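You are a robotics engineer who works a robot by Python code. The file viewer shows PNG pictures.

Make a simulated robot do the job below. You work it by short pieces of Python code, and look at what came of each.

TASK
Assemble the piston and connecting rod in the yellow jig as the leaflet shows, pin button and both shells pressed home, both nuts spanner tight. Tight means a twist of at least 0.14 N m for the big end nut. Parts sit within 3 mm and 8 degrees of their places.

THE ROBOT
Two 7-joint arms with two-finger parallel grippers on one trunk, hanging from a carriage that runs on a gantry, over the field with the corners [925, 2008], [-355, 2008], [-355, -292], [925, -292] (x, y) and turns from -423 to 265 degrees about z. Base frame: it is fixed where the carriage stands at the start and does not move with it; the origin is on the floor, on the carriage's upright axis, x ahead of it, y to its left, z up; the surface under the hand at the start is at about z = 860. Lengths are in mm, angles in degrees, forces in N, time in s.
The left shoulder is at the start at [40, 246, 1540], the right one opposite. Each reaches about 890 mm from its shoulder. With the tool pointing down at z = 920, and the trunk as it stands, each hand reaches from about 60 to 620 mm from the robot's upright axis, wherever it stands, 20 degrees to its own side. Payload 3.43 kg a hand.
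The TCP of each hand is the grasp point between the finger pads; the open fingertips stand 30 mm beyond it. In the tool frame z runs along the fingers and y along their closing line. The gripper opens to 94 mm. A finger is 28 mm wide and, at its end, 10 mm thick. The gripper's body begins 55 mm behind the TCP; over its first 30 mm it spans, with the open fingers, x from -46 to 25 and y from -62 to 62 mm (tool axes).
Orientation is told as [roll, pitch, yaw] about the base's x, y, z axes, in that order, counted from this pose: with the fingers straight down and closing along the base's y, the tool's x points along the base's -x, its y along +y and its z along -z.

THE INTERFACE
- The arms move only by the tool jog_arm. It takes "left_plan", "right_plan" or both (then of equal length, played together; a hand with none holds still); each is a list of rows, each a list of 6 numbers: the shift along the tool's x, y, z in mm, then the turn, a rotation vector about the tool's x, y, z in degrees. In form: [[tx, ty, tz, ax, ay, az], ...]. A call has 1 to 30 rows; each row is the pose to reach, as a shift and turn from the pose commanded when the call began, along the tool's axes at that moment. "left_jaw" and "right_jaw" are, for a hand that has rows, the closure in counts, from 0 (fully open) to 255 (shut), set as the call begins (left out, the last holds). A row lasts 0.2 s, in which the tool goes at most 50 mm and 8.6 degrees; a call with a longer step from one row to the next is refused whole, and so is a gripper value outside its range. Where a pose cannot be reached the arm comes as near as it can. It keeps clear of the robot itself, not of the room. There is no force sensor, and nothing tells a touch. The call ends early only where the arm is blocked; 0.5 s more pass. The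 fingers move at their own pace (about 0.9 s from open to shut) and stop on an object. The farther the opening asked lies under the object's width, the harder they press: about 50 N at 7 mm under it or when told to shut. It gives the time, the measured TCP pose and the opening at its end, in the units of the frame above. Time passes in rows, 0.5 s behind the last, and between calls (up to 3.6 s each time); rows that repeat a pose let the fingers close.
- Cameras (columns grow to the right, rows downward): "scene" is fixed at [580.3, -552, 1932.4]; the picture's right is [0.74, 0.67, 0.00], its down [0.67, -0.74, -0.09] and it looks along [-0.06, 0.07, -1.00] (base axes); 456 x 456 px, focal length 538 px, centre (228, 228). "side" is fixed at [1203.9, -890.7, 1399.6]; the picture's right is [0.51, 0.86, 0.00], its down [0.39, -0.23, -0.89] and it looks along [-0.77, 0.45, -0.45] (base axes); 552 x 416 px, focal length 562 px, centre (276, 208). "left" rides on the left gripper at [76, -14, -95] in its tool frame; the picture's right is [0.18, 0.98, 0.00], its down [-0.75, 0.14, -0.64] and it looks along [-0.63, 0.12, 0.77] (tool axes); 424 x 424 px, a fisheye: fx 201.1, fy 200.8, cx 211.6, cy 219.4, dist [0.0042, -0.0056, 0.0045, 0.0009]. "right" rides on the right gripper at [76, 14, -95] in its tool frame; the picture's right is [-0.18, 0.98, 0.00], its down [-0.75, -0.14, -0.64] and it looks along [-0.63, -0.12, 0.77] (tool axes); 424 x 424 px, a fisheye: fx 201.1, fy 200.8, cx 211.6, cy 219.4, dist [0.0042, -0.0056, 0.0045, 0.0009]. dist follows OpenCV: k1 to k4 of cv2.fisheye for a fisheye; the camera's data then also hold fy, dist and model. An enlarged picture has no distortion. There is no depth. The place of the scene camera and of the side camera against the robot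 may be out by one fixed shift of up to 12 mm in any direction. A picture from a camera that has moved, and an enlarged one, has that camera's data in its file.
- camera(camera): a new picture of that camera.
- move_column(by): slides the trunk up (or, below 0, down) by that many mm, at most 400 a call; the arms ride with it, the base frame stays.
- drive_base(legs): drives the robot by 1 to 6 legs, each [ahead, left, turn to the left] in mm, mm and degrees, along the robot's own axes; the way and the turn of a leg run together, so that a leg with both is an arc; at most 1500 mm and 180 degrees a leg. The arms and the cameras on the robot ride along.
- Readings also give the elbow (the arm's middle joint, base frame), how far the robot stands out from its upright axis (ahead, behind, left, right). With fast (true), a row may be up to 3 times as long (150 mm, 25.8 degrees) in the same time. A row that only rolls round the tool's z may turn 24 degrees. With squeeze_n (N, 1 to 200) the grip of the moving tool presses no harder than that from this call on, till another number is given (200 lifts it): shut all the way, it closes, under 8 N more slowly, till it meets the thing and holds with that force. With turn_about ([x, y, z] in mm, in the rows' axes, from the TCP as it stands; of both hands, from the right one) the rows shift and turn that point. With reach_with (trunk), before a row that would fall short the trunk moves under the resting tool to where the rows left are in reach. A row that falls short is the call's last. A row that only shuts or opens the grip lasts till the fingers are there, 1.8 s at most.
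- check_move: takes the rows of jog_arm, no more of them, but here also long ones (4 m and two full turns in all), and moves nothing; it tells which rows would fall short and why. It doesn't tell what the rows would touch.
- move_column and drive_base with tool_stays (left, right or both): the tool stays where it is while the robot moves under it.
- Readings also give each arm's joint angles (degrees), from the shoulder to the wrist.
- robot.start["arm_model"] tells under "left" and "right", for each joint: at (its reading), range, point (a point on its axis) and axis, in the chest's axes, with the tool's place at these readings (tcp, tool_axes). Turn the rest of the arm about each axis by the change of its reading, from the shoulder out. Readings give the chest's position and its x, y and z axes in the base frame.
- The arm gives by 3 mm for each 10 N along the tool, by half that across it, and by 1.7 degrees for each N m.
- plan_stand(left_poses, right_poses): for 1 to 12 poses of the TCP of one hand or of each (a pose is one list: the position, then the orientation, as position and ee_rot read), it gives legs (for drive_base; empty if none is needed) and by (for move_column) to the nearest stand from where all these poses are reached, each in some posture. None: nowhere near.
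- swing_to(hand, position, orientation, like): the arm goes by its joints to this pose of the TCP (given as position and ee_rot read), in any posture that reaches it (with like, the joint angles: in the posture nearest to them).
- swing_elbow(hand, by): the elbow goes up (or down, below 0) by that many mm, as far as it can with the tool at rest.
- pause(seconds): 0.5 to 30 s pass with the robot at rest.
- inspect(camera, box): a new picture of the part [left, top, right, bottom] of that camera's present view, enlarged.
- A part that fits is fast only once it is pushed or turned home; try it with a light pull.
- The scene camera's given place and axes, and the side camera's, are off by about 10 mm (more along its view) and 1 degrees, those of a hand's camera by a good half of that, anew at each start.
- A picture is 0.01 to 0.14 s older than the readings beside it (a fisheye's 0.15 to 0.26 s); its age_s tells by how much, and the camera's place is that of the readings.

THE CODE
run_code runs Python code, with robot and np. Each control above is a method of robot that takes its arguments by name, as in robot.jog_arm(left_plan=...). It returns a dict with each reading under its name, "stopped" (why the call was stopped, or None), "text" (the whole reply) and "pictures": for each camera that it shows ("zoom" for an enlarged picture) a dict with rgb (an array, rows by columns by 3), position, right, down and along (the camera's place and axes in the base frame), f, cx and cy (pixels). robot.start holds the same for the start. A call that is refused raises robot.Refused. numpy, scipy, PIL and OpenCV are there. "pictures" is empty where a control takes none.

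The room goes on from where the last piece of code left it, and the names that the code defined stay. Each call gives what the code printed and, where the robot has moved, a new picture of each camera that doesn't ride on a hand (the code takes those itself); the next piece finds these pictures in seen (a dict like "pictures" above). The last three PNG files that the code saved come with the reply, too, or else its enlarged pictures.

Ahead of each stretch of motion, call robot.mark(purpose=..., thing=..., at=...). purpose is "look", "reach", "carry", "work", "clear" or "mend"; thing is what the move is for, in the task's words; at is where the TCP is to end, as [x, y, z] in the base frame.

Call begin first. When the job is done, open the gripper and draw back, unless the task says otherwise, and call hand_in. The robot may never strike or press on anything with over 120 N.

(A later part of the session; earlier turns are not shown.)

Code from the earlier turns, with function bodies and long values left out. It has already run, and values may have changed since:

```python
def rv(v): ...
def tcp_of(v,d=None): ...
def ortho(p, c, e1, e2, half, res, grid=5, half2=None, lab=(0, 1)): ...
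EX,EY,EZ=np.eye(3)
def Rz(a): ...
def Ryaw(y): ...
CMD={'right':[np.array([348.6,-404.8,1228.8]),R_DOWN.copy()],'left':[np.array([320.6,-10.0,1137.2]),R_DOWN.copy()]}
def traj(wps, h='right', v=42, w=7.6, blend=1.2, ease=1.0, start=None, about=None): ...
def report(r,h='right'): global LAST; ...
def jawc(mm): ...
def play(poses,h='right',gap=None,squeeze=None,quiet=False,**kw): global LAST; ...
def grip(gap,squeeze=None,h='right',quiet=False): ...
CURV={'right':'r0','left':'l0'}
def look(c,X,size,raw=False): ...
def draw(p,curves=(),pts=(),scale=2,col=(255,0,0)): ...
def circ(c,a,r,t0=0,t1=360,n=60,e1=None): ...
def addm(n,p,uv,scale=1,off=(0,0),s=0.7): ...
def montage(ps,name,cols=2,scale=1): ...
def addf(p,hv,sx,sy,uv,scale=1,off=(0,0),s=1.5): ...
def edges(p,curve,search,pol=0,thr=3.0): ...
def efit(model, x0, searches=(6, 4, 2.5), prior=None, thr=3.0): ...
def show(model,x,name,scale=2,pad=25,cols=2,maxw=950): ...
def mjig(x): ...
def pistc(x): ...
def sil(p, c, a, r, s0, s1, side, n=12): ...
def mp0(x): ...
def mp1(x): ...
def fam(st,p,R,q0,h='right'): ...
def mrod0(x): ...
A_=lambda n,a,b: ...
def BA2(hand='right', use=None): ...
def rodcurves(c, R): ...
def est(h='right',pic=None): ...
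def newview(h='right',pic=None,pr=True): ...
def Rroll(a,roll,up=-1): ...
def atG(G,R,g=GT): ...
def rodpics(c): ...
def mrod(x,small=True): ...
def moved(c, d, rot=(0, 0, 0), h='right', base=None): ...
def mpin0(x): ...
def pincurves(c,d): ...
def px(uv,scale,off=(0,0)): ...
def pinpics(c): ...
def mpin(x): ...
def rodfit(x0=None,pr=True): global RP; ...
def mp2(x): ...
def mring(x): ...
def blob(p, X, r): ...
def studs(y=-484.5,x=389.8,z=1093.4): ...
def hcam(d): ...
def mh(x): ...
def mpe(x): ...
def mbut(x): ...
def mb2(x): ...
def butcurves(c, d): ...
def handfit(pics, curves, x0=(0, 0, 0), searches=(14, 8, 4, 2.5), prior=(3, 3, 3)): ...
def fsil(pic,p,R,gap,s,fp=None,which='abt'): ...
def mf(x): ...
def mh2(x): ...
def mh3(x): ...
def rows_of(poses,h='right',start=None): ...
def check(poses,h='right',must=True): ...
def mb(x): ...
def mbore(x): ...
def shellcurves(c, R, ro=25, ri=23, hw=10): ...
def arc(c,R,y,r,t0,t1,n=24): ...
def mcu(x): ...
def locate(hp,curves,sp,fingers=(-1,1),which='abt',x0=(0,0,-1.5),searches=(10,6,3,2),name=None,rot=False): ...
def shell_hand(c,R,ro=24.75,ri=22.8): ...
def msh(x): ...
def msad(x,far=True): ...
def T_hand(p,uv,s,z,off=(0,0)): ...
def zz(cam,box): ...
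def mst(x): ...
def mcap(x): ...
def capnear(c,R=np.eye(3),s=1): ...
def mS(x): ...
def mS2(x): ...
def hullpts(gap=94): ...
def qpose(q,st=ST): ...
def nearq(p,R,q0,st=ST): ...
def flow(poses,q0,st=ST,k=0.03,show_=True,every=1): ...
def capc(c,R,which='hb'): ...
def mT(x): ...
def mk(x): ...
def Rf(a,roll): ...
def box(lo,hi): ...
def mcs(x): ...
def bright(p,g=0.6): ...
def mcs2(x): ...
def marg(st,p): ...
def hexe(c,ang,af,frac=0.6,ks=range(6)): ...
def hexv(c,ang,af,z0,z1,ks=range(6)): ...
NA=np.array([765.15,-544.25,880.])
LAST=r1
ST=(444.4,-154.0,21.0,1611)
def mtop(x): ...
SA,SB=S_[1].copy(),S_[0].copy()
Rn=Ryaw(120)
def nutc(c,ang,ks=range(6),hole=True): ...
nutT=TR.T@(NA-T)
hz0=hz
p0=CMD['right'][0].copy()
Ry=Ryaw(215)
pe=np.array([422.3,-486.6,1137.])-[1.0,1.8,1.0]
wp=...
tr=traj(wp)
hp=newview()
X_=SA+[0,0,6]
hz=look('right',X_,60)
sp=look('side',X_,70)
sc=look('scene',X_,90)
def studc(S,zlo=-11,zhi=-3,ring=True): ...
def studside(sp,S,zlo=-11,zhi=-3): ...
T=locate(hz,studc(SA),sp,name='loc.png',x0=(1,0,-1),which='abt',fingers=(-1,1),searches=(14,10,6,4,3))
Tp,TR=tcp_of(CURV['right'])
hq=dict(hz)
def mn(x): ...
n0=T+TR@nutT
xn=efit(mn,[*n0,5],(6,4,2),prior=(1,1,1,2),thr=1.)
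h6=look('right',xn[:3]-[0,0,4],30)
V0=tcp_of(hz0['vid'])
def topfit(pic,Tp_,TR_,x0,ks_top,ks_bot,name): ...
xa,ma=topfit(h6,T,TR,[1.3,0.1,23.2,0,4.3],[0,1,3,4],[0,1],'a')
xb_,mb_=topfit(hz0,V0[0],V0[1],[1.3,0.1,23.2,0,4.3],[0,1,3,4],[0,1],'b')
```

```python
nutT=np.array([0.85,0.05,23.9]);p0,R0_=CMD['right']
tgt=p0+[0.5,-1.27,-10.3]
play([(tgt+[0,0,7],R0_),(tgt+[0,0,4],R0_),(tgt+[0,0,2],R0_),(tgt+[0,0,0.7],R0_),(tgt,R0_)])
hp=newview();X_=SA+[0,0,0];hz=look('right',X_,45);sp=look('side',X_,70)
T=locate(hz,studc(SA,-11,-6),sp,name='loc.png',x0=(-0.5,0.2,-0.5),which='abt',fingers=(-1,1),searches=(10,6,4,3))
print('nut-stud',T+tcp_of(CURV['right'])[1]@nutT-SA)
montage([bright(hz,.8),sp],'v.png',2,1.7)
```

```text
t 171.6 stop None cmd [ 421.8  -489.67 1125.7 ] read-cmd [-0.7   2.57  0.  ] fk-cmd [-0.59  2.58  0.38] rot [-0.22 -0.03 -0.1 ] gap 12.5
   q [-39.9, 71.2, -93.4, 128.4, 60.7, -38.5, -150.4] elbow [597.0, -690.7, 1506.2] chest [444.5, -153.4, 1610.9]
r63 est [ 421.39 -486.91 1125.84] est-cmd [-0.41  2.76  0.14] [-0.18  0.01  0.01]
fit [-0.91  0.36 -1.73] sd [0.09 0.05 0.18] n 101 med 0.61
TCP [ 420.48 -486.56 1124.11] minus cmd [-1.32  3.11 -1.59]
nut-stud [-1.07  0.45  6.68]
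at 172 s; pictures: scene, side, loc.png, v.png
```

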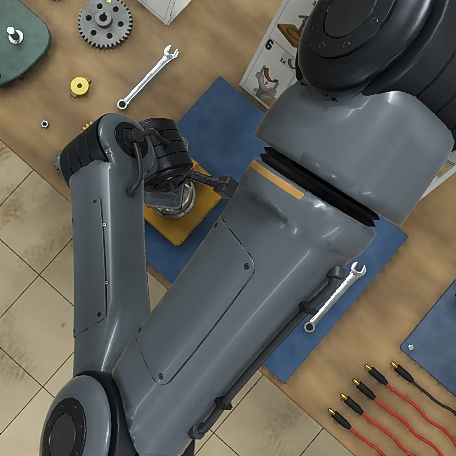

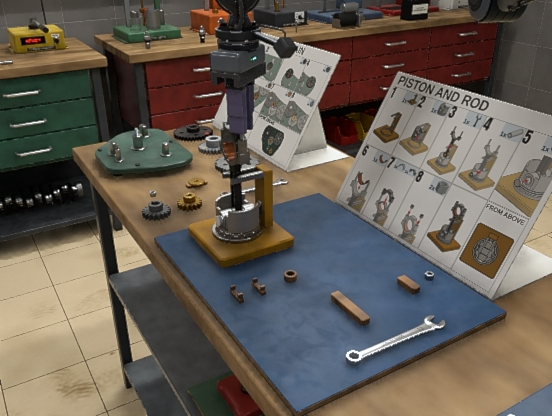

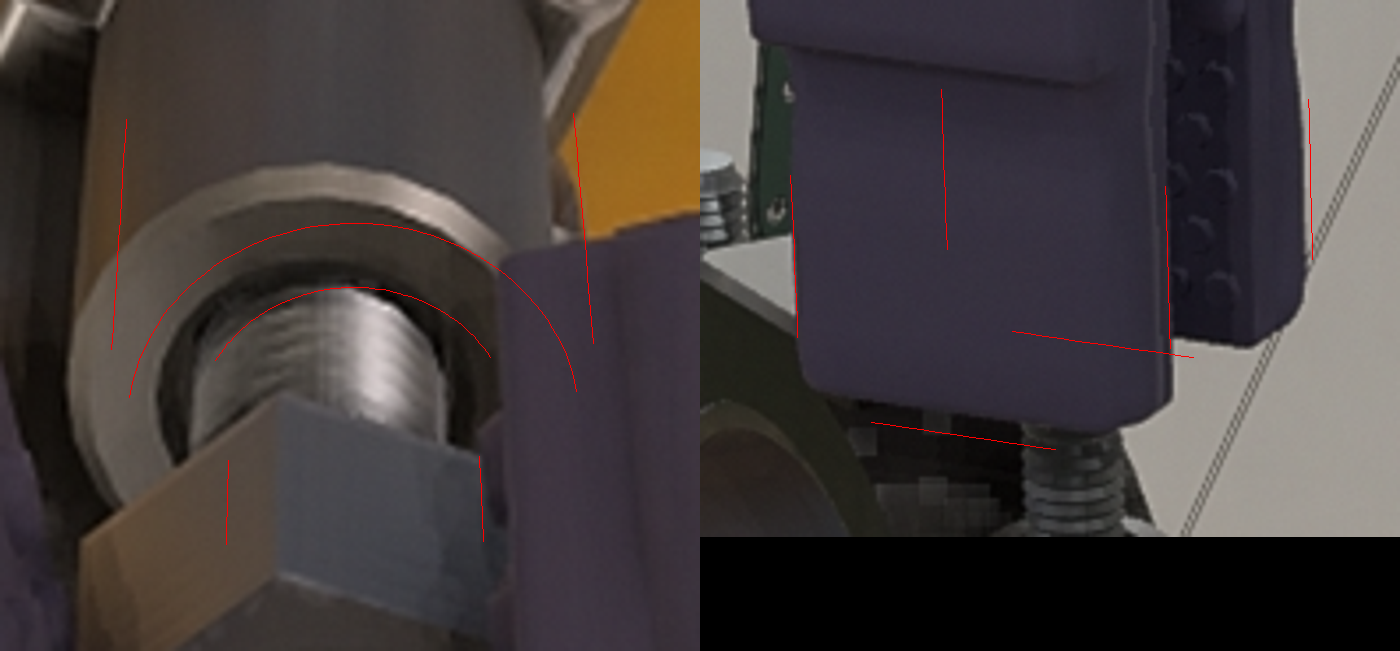

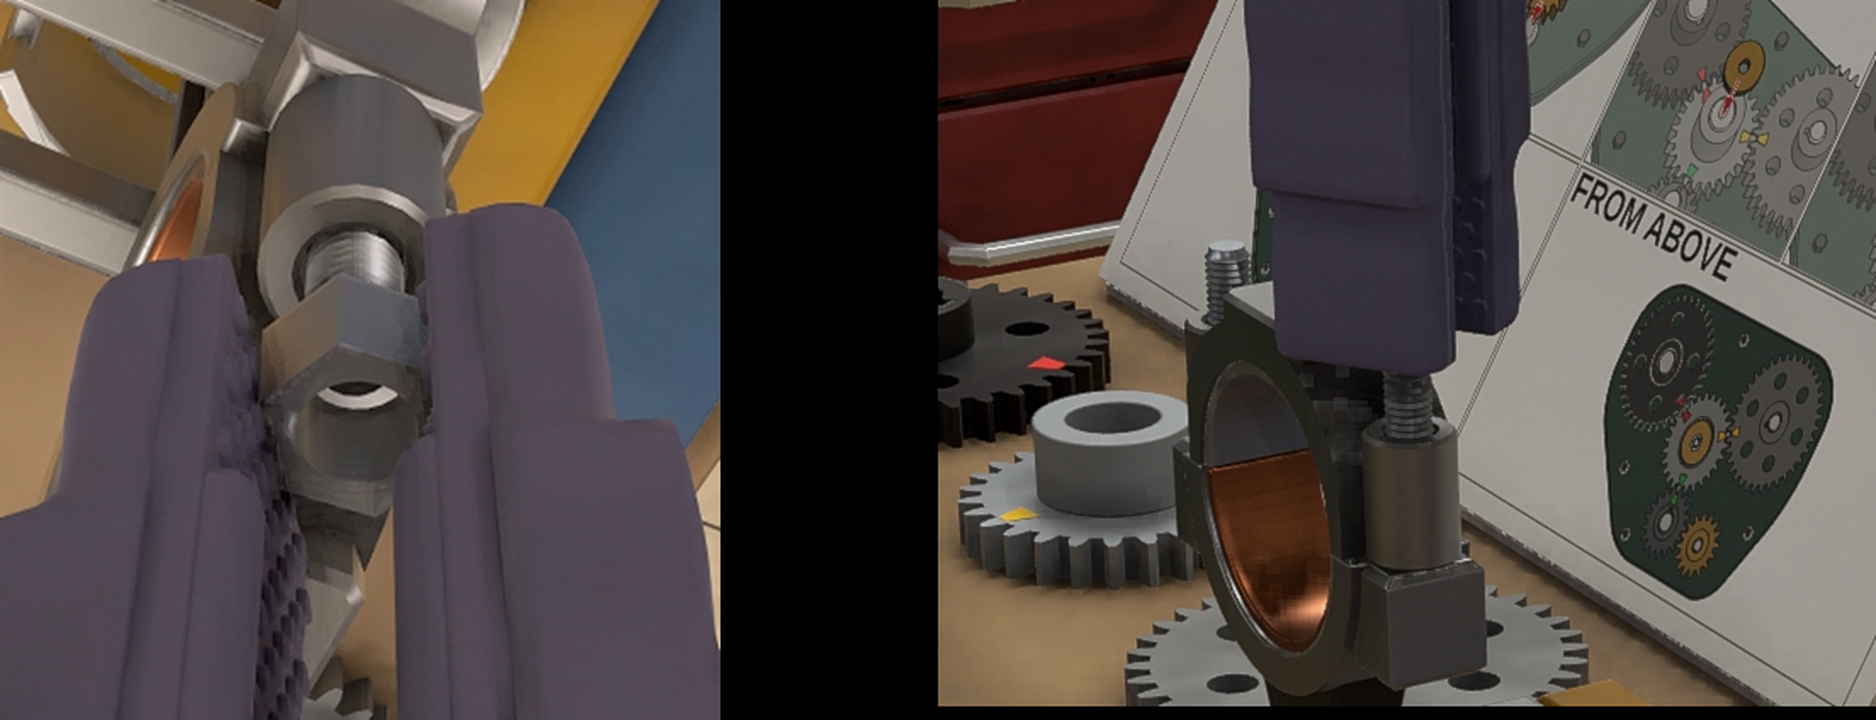

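```python
T=locate(hz,studc(SA,-11,-8),sp,name='loc.png',x0=(0.4,-0.4,-0.3),which='abt',fingers=(-1,1),searches=(6,4,3))
Tp,TR=tcp_of(CURV['right']);print('nut-stud',T+TR@nutT-SA, 'stud side',studside(sp,SA,-12,-7))
h6=bright(look('right',SA+[0,0,2],30),.7);h6['position']=h6['position']+T-Tp
ortho(h6,SA,EX,EY,12,0.03,grid=1).save('v.png')
```

```text
fit [ 0.76 -0.46  0.6 ] sd [0.06 0.03 0.11] n 118 med 0.40
TCP [ 422.16 -487.37 1126.44] minus cmd [0.36 2.3  0.74]
fit [-0.13] sd [0.09] n 19 med 0.57
nut-stud [ 0.6  -0.36  9.01] stud side -0.12903945962303526
at 172 s; pictures: loc.png, v.png
```

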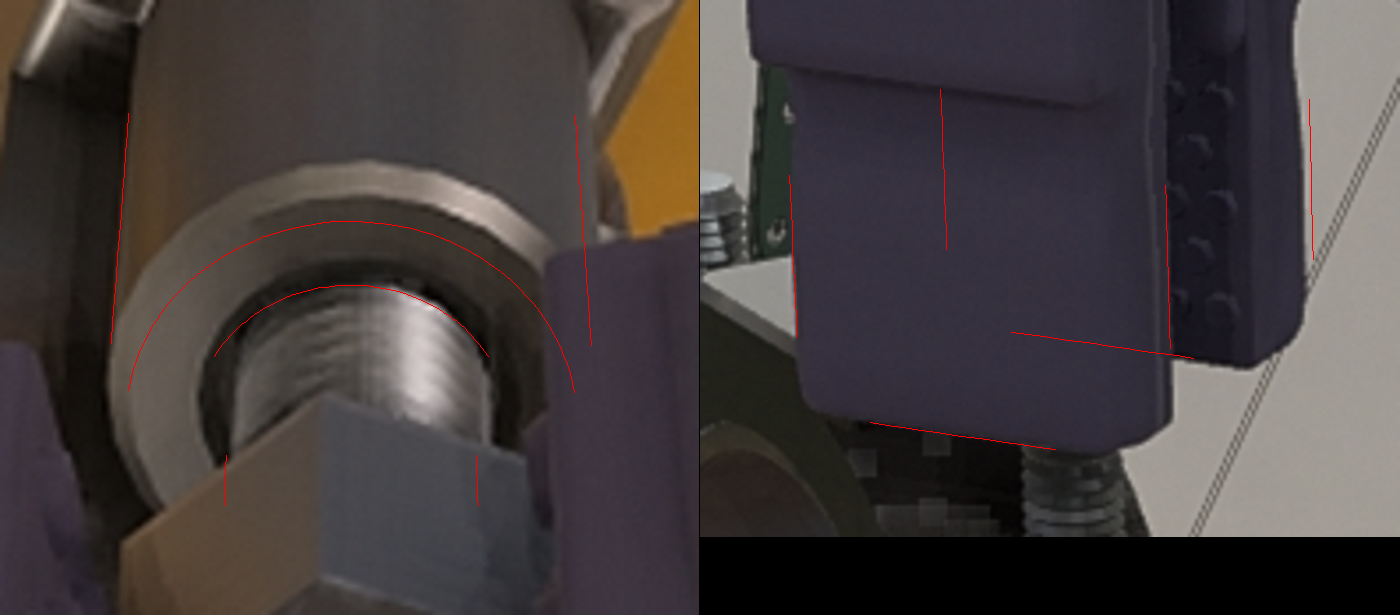

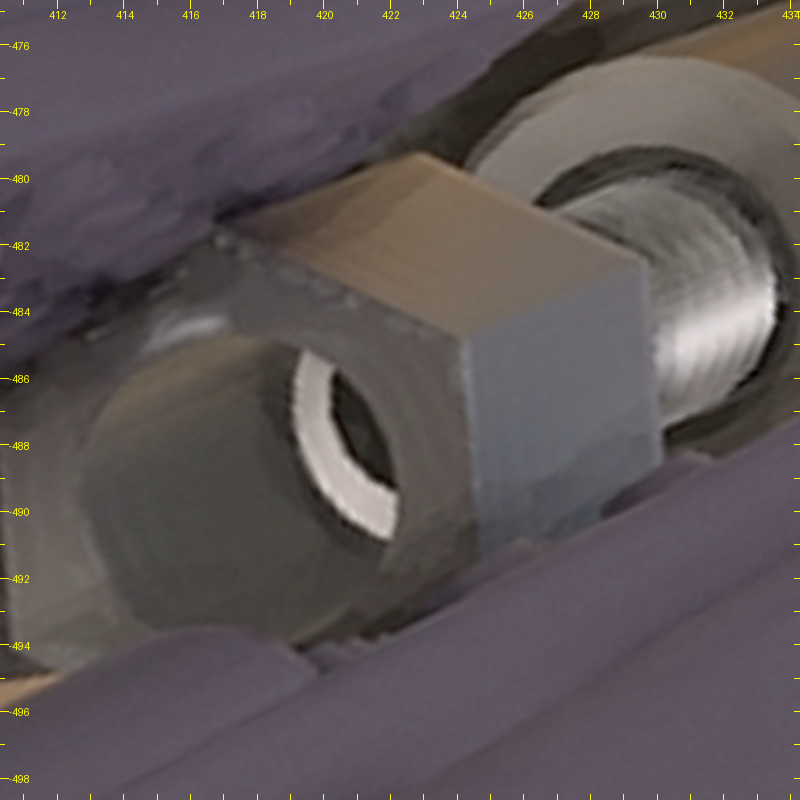

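```python
def spin(deg,dz=0,about=(0,0),shift=(0,0),gap=None,squeeze=None,step=23.5,lead=0,quiet=False,pre=0.0):
    # roll about the tool's z through the point 'about' (tool x,y); dz = descent; shift = base-frame xy shift of that point
    p0,R0=CMD['right'];ab=np.array([about[0],about[1],0.]);n=int(np.ceil(abs(deg)/step+1))
    wts=np.r_[0.5,np.ones(n-2),0.5] if n>2 else np.ones(n);f=np.cumsum(wts)/wts.sum()
    sh=R0.T@np.array([shift[0],shift[1],0.]);rows=[[0.,0.,0.,0.,0.,0.]]*lead
    for k in f: rows.append([float(sh[0]*k),float(sh[1]*k),float(pre+(dz-pre)*k),0.,0.,float(deg*k)])
    a=dict(right_plan=rows)
    if np.linalg.norm(ab)>0: a['turn_about']=[float(v) for v in ab]
    if gap is not None: a['right_jaw']=jawc(gap)
    if squeeze is not None: a['squeeze_n']=squeeze
    try: r=robot.jog_arm(**a)
    except robot.Refused as e:
        if not quiet: print('refused plain:',e)
        r=robot.jog_arm(fast=True,**a)
    R1=R0@Rz(deg);CMD['right']=[p0+R0@(ab+np.array(rows[-1][:3]))-R1@ab,R1]
    if r['stopped'] or 'short' in r['text']: print('!!',r['text']);report(r);raise RuntimeError('stopped')
    global LAST
    if quiet: LAST=r
    else: report(r);print('   allow',r["right joints allow a turn about the tool's z of"])
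    return r
robot.mark(purpose='work',thing='first nut',at=[422.2,-486.7,1124])
spin(300,dz=1.8,about=nutT[:2],pre=0.6)
hp=newview();X_=SA+[0,0,0];hz=look('right',X_,45);sp=look('side',X_,70)
montage([bright(hz,.8),sp],'v.png',2,1.7)
```

```text
t 174.9 stop None cmd [ 422.55 -490.07 1123.9 ] read-cmd [1.05 2.47 1.9 ] fk-cmd [-0.6   1.36  2.05] rot [-0.28 -0.23  0.4 ] gap 12.5
   q [-48.5, 71.1, -83.0, 128.2, 57.5, -37.7, 148.9] elbow [587.7, -692.6, 1517.5] chest [444.1, -153.8, 1613.1]
   allow [20.0, -320.0]
r64 est [ 422.3  -488.13 1125.43] est-cmd [-0.25  1.94  1.53] [-0.19 -0.12  0.42]
at 175 s; pictures: scene, side, v.png
```

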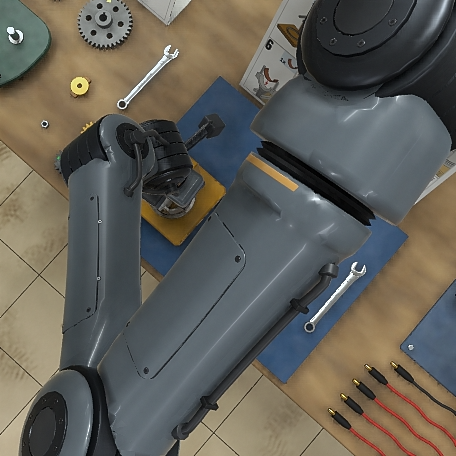

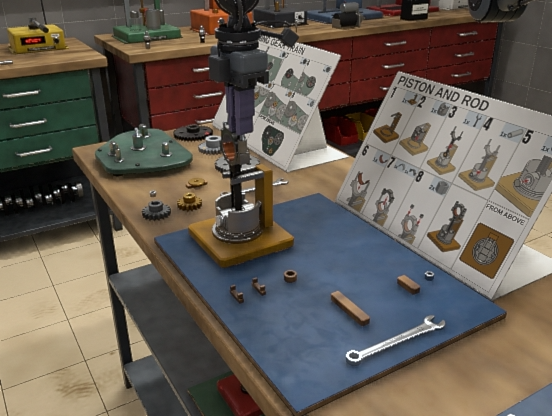

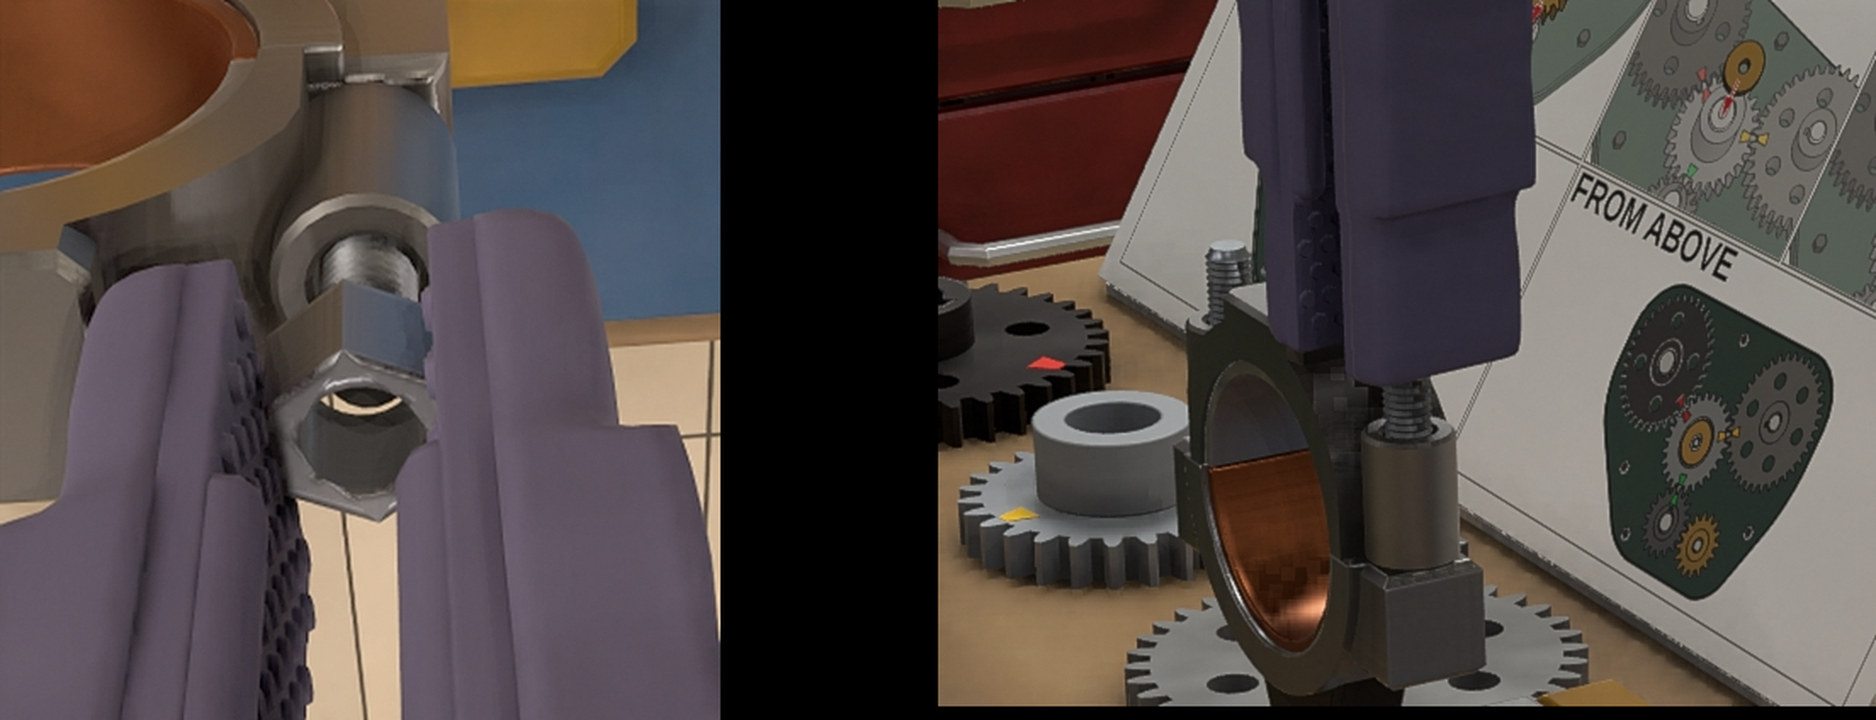

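```python
r=robot.pause(seconds=0.5);report(r)
hp=newview();hz=look('right',SA,45);sp=look('side',SA,70)
def sidez(sp,x0=(0,0,0),name=None):
    Tp,TR=tcp_of(CURV['right']);g=LAST['right_finger_gap'];d=sp['position']-Tp;s=1 if (TR[:,1]@d)>0 else -1
    def m(x):
        P=Tp+x0+x[0]*np.array([0.46,0.888,0])+[0,0,x[1]];o=fsil(sp,P,TR,g,s,which='abt')
        return o+fsil(sp,P,TR,g,-s,which='a' if (TR[:,0]@d)*1>0 else 'b')[:0]
    x=efit(m,[0,0],(8,5,3),thr=1.)
    if name: show(m,x,name,maxw=600)
    return Tp+x0+x[0]*np.array([0.46,0.888,0])+[0,0,x[1]]
print(sidez(sp,name='f1.png'))
T=locate(hz,studc(SA,-11,-8),sp,name='loc.png',x0=(0,0,0.3),which='abt',fingers=(-1,1),searches=(12,8,6,4,3))
Tp,TR=tcp_of(CURV['right']);print('nut-stud',T+TR@nutT-SA, 'stud side',studside(sp,SA,-12,-7))
h6b=bright(look('right',SA+[0,0,2],30),.7)
montage([h6,h6b],'v.png',2,2.2)
```

```text
t 175.4 stop None cmd [ 422.55 -490.07 1123.9 ] read-cmd [0.75 2.47 1.8 ] fk-cmd [-0.6   1.36  1.95] rot [-0.28 -0.23  0.3 ] gap 12.5
   q [-48.5, 71.1, -83.0, 128.2, 57.5, -37.7, 149.0] elbow [588.2, -694.3, 1513.9] chest [444.1, -153.8, 1613.0]
r65 est [ 422.59 -488.11 1125.61] est-cmd [0.04 1.96 1.71] [-0.22 -0.11  0.33]
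fit [-1.03 -0.45] sd [0.08 0.09] n 31 med 0.20
[ 422.11 -489.02 1125.16]
fit [ 0.25 -1.19 -2.75] sd [0.04 0.09 0.2 ] n 102 med 0.71
TCP [ 422.84 -489.3  1122.86] minus cmd [ 0.29  0.78 -1.04]
fit [-0.32] sd [0.09] n 18 med 0.32
nut-stud [ 0.58 -1.9   5.42] stud side -0.32272349223384705
at 175 s; pictures: scene, side, f1.png, loc.png, v.png
```

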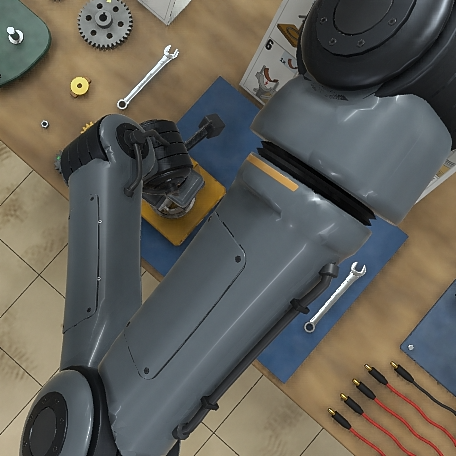

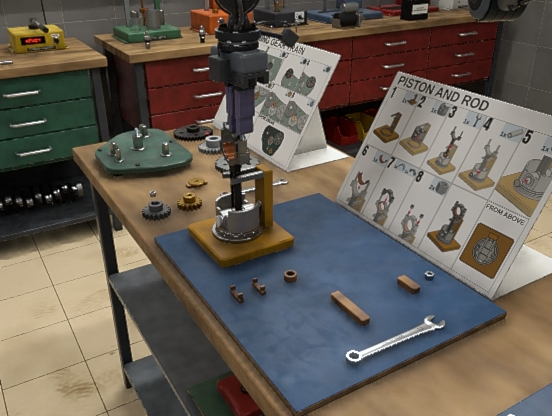

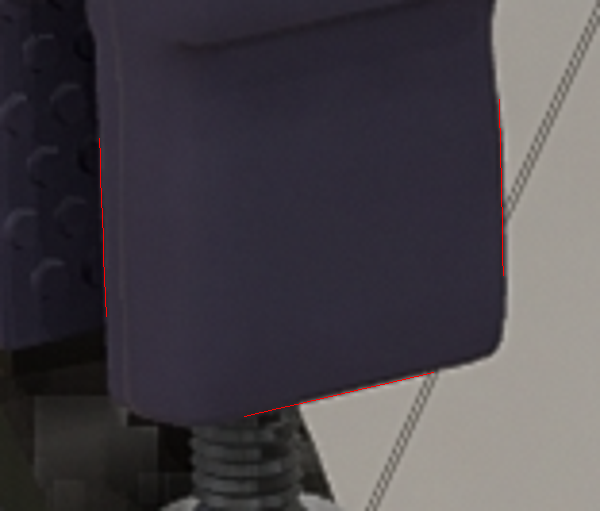

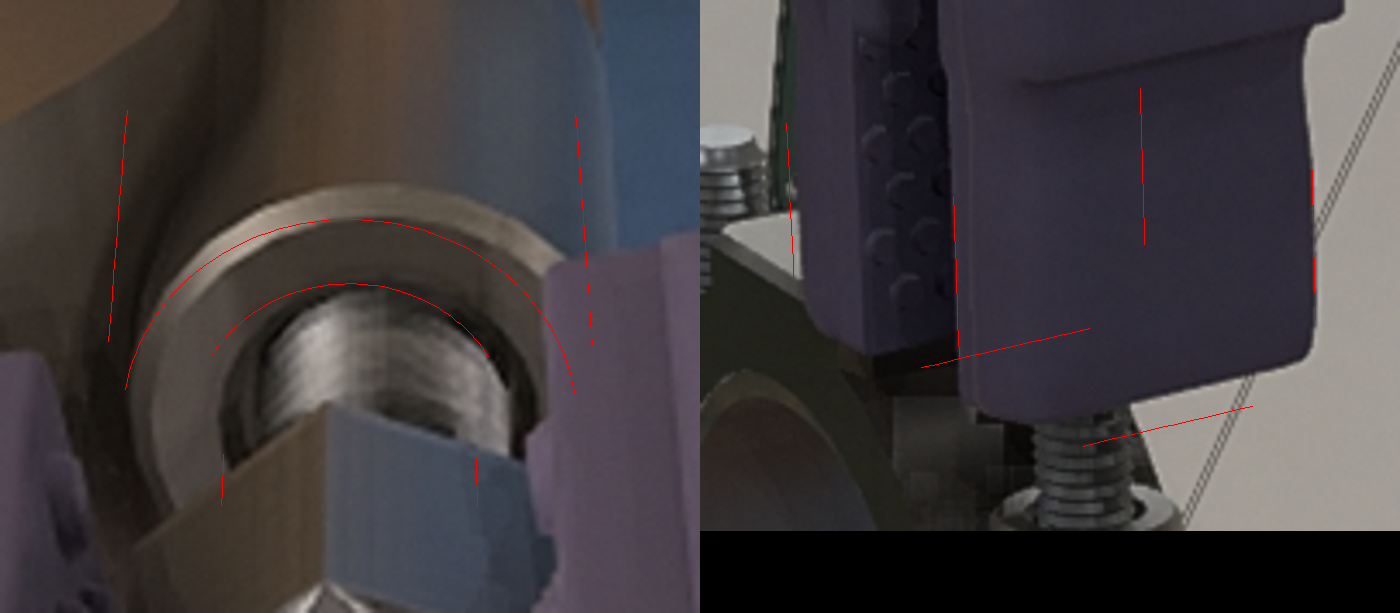

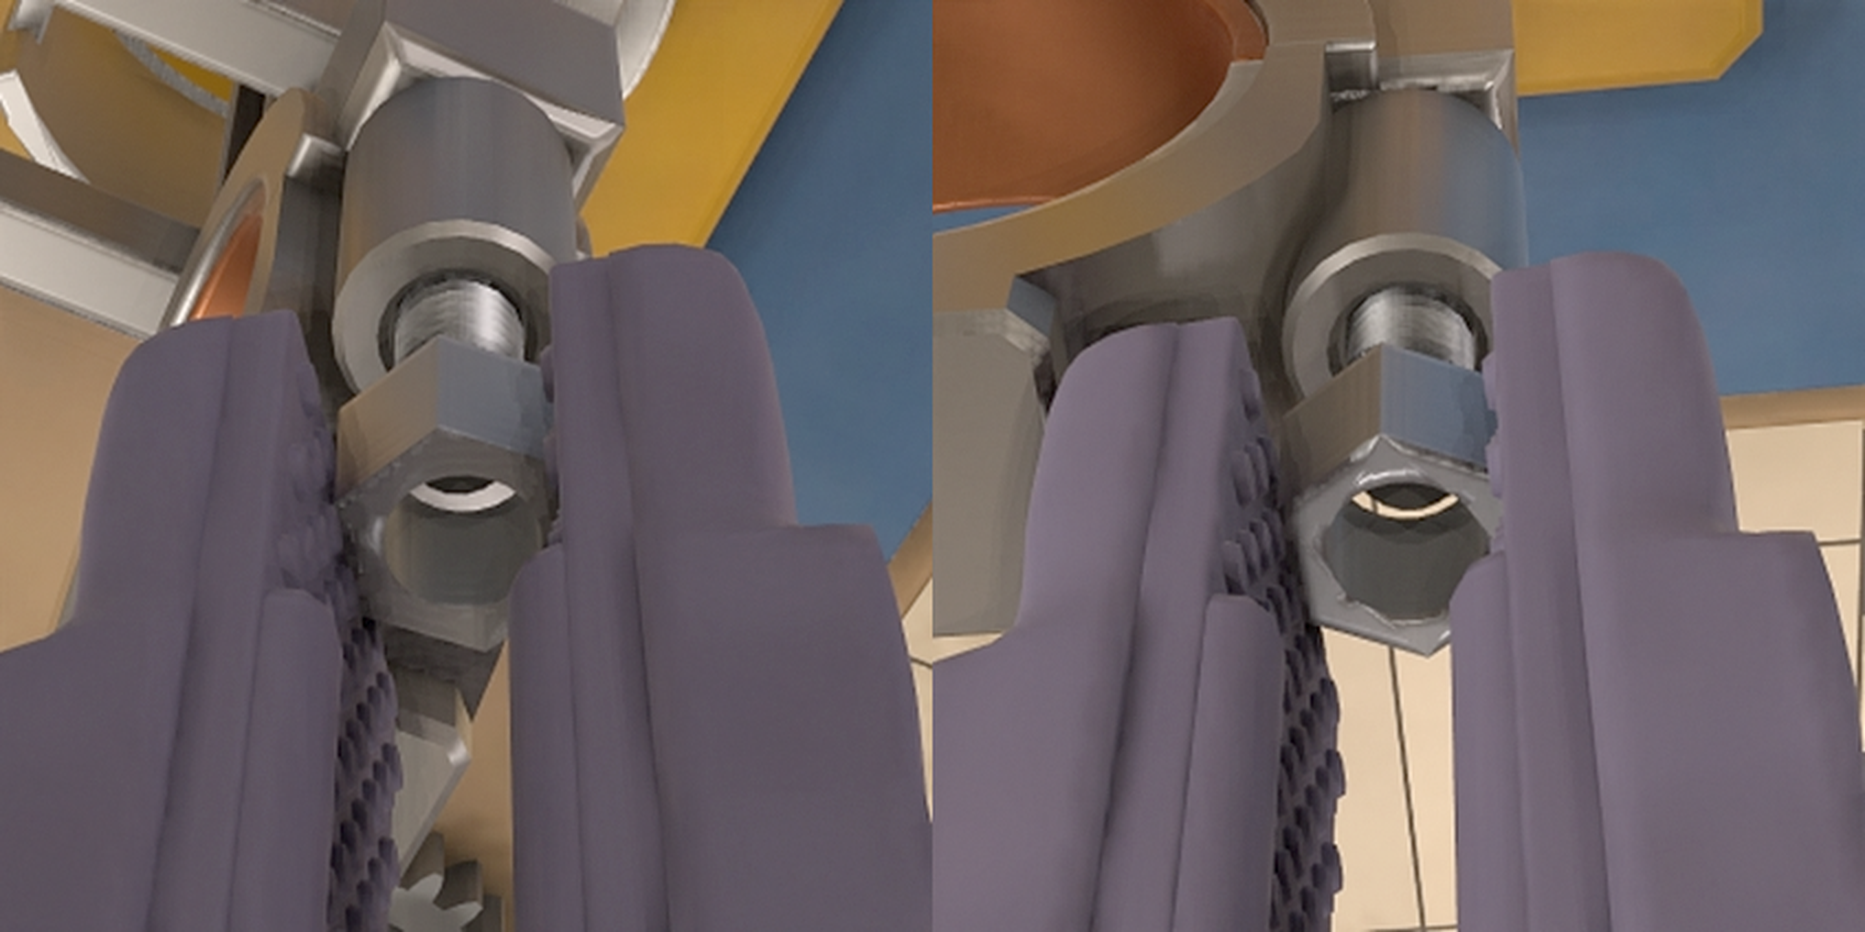

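```python
grip(19.5,quiet=True)
p0=CMD['right'][0];ctr=np.array([422.6,-488.8])
spin(-300,dz=p0[2]-1125.3,shift=ctr-p0[:2])
hp=newview();hz=look('right',SA,45);sp=look('side',SA,70)
print(sidez(sp),studside(sp,SA,-12,-7))
montage([bright(hz,.8),sp],'v.png',2,1.7)
```

```text
t 179.5 stop None cmd [ 422.6 -488.8 1125.3] read-cmd [-0.1  2.6  1.1] fk-cmd [-1.13  1.01  2.1 ] rot [-0.02 -0.14  0.5 ] gap 20.3
   q [-36.4, 71.2, -97.3, 128.2, 61.5, -38.7, -150.1] elbow [599.5, -690.2, 1503.2] chest [444.1, -153.8, 1613.0]
   allow [320.0, -20.0]
r66 est [ 421.75 -487.31 1126.51] est-cmd [-0.85  1.49  1.21] [-0.07 -0.1   0.49]
fit [0.03 0.08] sd [0.1  0.15] n 23 med 0.41
fit [-0.2] sd [0.13] n 11 med 0.65
[ 421.76 -487.28 1126.59] -0.19527082792412678
at 180 s; pictures: scene, side, v.png
```

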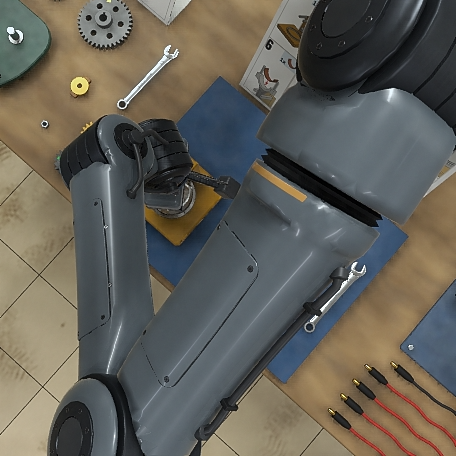

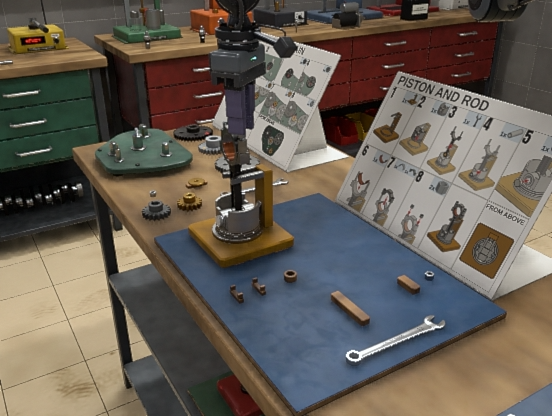

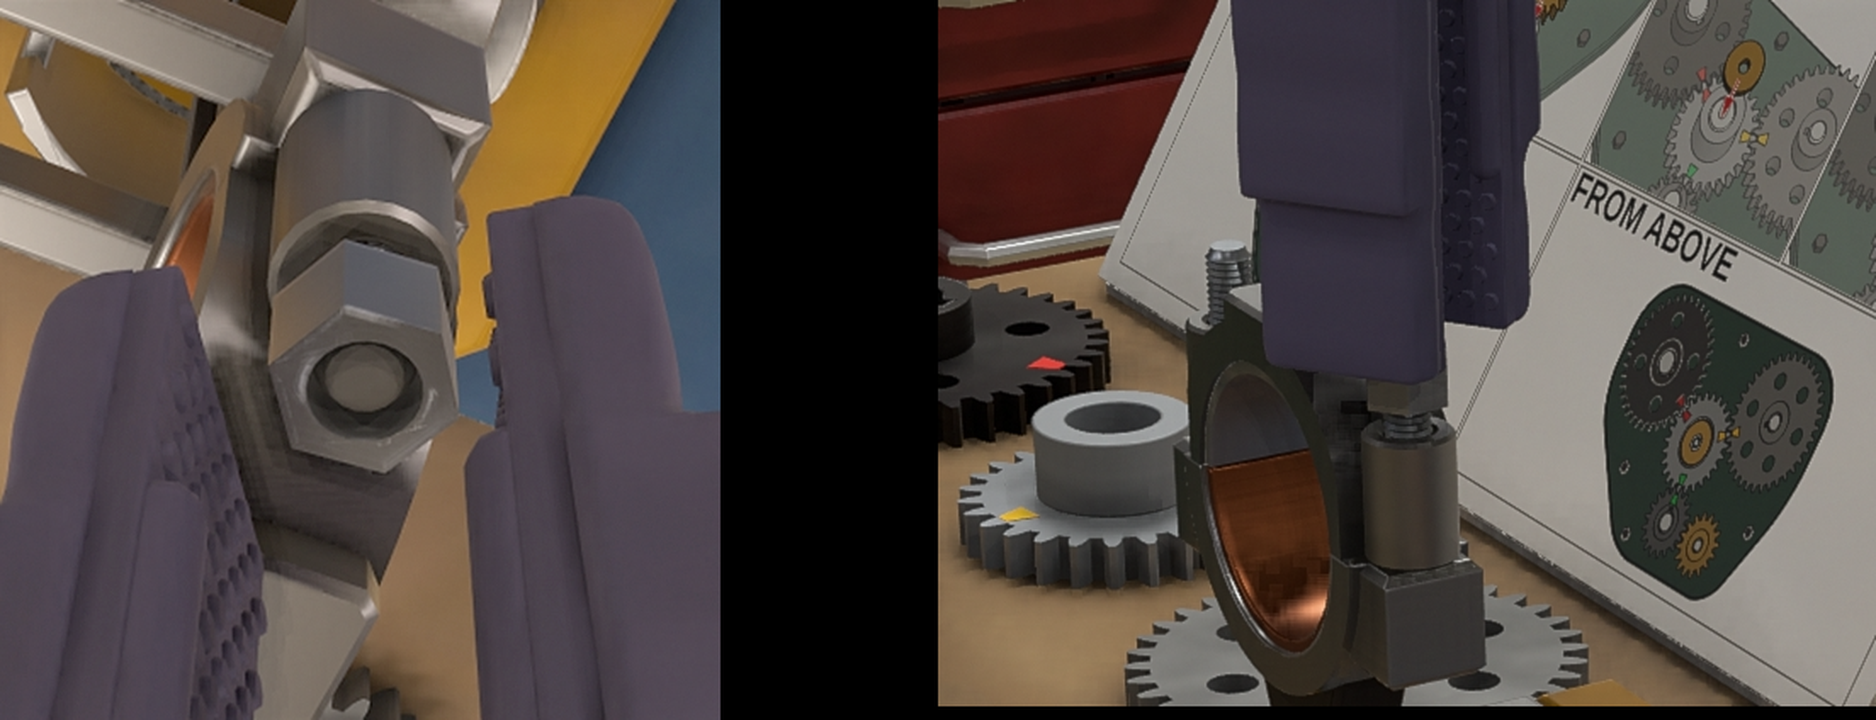

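```python
EL=np.array([0.4595,0.8882,0.]);EV=np.array([-0.8882,0.4595,0.])
def nutside(S,z0,a0,name=None,top=False):
    sp=look('side',[S[0],S[1],z0+3],40);d=sp['position']-S;az=np.degrees(np.arctan2(d[1],d[0]))
    def vis(a): return [k for k in range(6) if np.cos(np.radians(a+60*k-az))>0.35]
    ks=vis(a0);cs=[k for k in range(6) if np.cos(np.radians(a0+30+60*k-az))>-0.3]
    def m(x):
        c=np.array([S[0],S[1],x[1]])+x[0]*EL
        o=hexe(c+[0,0,.3],x[2],13,0.7,ks)+hexv(c,x[2],13,1,4.5,cs)
        if top: o+=hexe(c+[0,0,9.8],x[2],12.6,0.7)
        return [(sp,c_) for c_ in o]
    x=efit(m,[0,z0,a0],(12,8,5,3),prior=(1,3,15),thr=0.7)
    if name: draw(bright(sp,.6),[m_[1] for m_ in m(x)],scale=1.8).save(name)
    return x,sp
xn,spn=nutside(SA,1085.5,5,'f1.png')
ortho(bright(spn,.6),[SA[0],SA[1],1085],EL,EZ,14,0.035,grid=1).save('v.png')
```

```text
fit [  -0.27 1085.15    3.63] sd [0.2  0.1  2.03] n 31 med 0.15
at 180 s; pictures: f1.png, v.png
```

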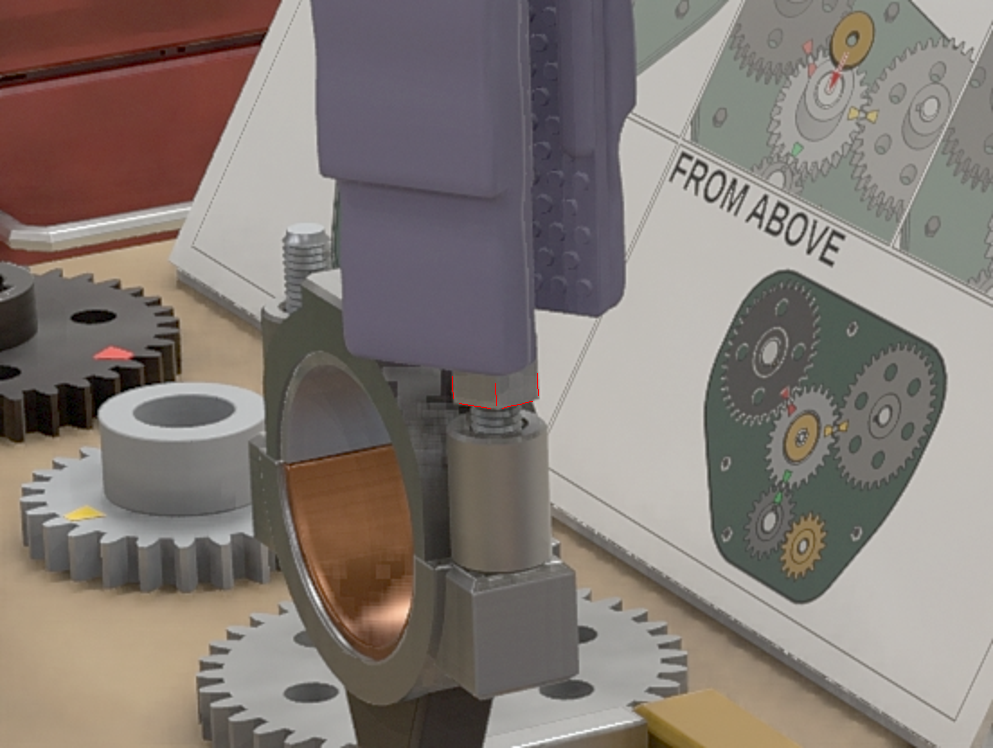

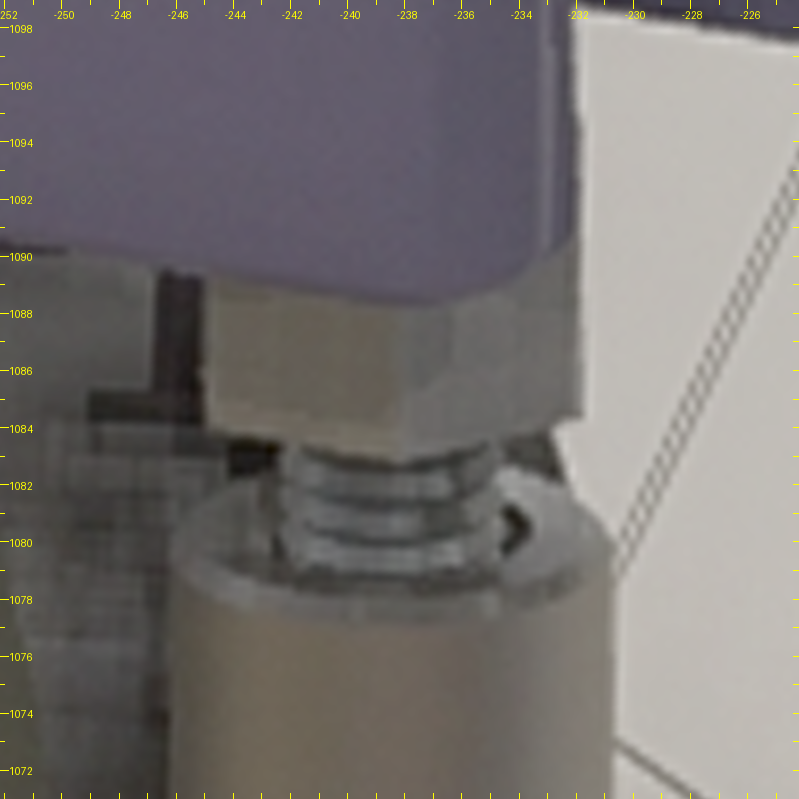

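```python
def Rlean(yaw,al): return rv([0,al,0])@Ryaw(yaw)
gN=np.array([0,0,27.5])
def leanpose(S,h0,yaw,al):
    R=Rlean(yaw,al);G=np.array([S[0],S[1],h0+(30.2-gN[2])*np.cos(np.radians(al))]);return G-R@gN,R
SAn=np.array([422.15,-486.85,1093.5])
off=np.array([-0.7,1.6,1.3])   # true minus commanded
P_,R_=leanpose(SAn,1090.3,213.3,14);print(P_)
q_=nearq(P_,R_,LAST['right_joint angles'],ST);print(q_)
tr=traj([(P_-off,R_,6,5)],about=gN);check(tr)
robot.mark(purpose='reach',thing='first nut',at=[float(v) for v in P_])
play(tr);print(LAST["right joints allow a turn about the tool's z of"])
hp=newview();hz=look('right',SAn,45);sp=look('side',SAn,70)
Ts=sidez(sp,name='f1.png');print(Ts,Ts-CMD['right'][0],'tip',Ts+tcp_of(CURV['right'])[1]@[0,0,30.2])
montage([bright(hz,.8),sp],'v.png',2,1.7)
```

```text
[ 428.8  -486.85 1119.6 ]
[ -25.34   81.37  -92.6   131.82   20.6   -43.51 -118.29]
every row is in reach
t 181.0 stop None cmd [ 429.5  -488.45 1118.3 ] read-cmd [-1.    1.65  0.2 ] fk-cmd [-0.39  0.54  1.11] rot [ 0.1  -0.13  0.3 ] gap 20.3
   q [-25.9, 81.3, -91.8, 131.4, 20.3, -43.2, -118.4] elbow [654.4, -693.4, 1538.3] chest [444.0, -153.8, 1613.0]
[290.0, -50.0]
r67 est [ 429.22 -487.68 1118.49] est-cmd [-0.28  0.77  0.19] [ 0.07 -0.12  0.31]
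fit [ 0.72 -0.24] sd [0.08 0.1 ] n 31 med 0.20
[ 429.55 -487.04 1118.25] [ 0.05  1.41 -0.05] tip [ 422.3  -487.05 1088.93]
at 181 s; pictures: scene, side, f1.png, v.png
```

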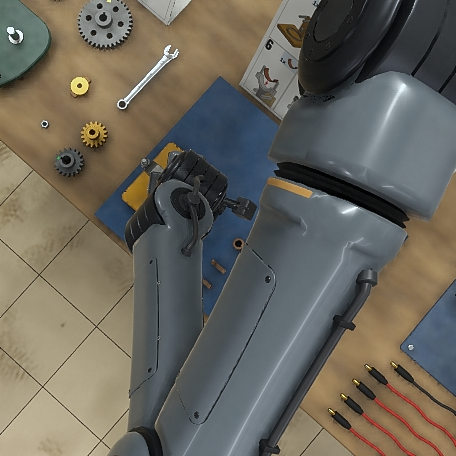

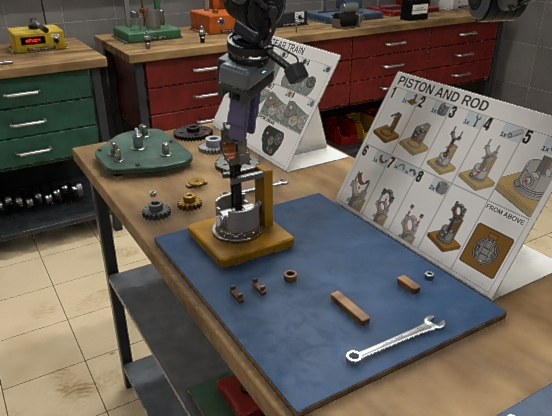

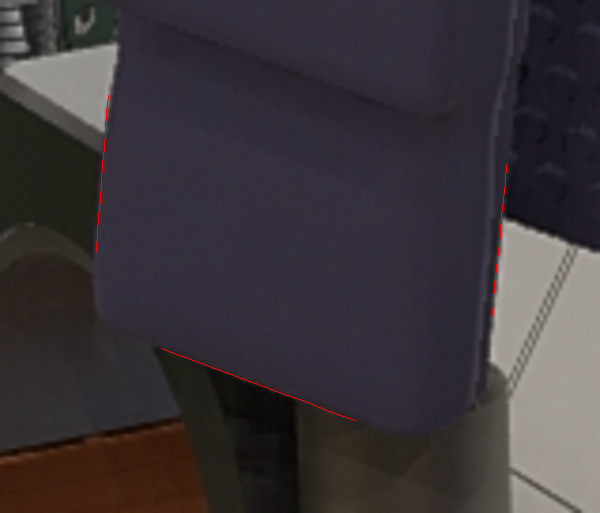

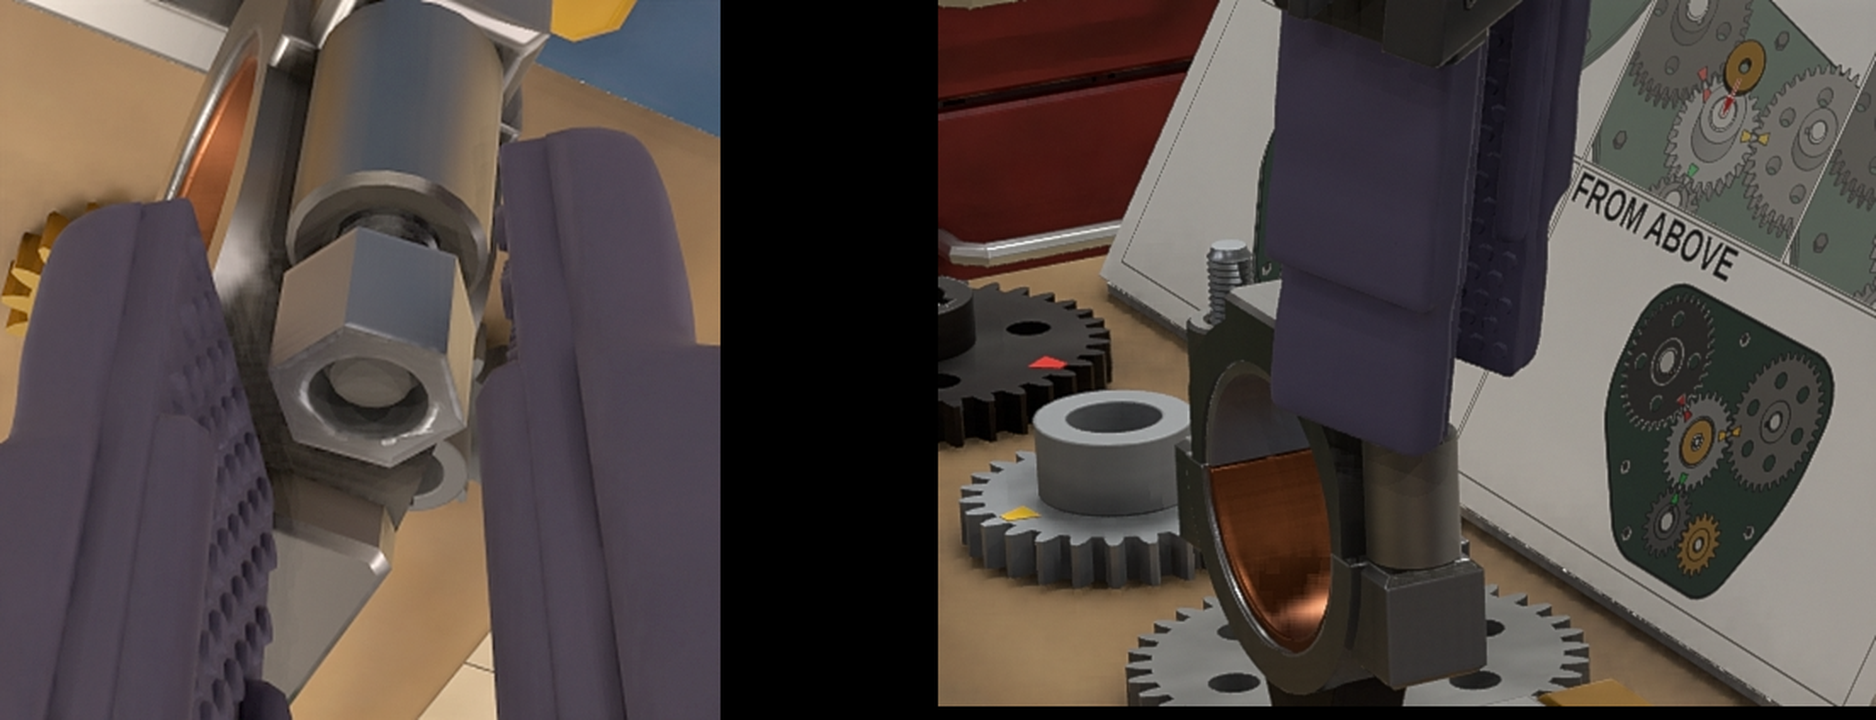

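```python
def nutcurves(S,zb,ang):
    def f(q):
        d=q['position']-S;az=np.degrees(np.arctan2(d[1],d[0]));ks=[k for k in range(6) if np.cos(np.radians(ang+60*k-az))>0.5]
        c=np.array([S[0],S[1],zb]);dd=np.array([d[0],d[1],0])/np.hypot(d[0],d[1])
        return hexe(c+[0,0,9.7],ang,13,0.7,ks)+hexe(c+[0,0,.3],ang,13,0.7,ks)+hexe(c+[0,0,9.7],ang,13,0.7,[(k+3)%6 for k in ks])+[circ(c+[0,0,9.6],EZ,4.25,-60,60,e1=dd)]+[sil(q,S,EZ,7.62,-33,-18,k) for k in(-1,1)]
    return f
T=locate(hz,nutcurves(SAn,1085.3,3.6),sp,name='loc.png',x0=(0.3,0.6,-0.3),which='abt',fingers=(-1,),searches=(10,6,4,3))
Tp,TR=tcp_of(CURV['right']);print('tip',T+TR@[0,0,30.2],'G',T+TR@gN)
```

```text
fit [-1.08  0.48 -2.2 ] sd [0.15 0.05 0.15] n 107 med 0.30
TCP [ 428.14 -487.2  1116.29] minus cmd [-1.36  1.25 -2.01]
tip [ 420.89 -487.21 1086.97] G [ 421.54 -487.21 1089.59]
at 181 s; pictures: loc.png
```

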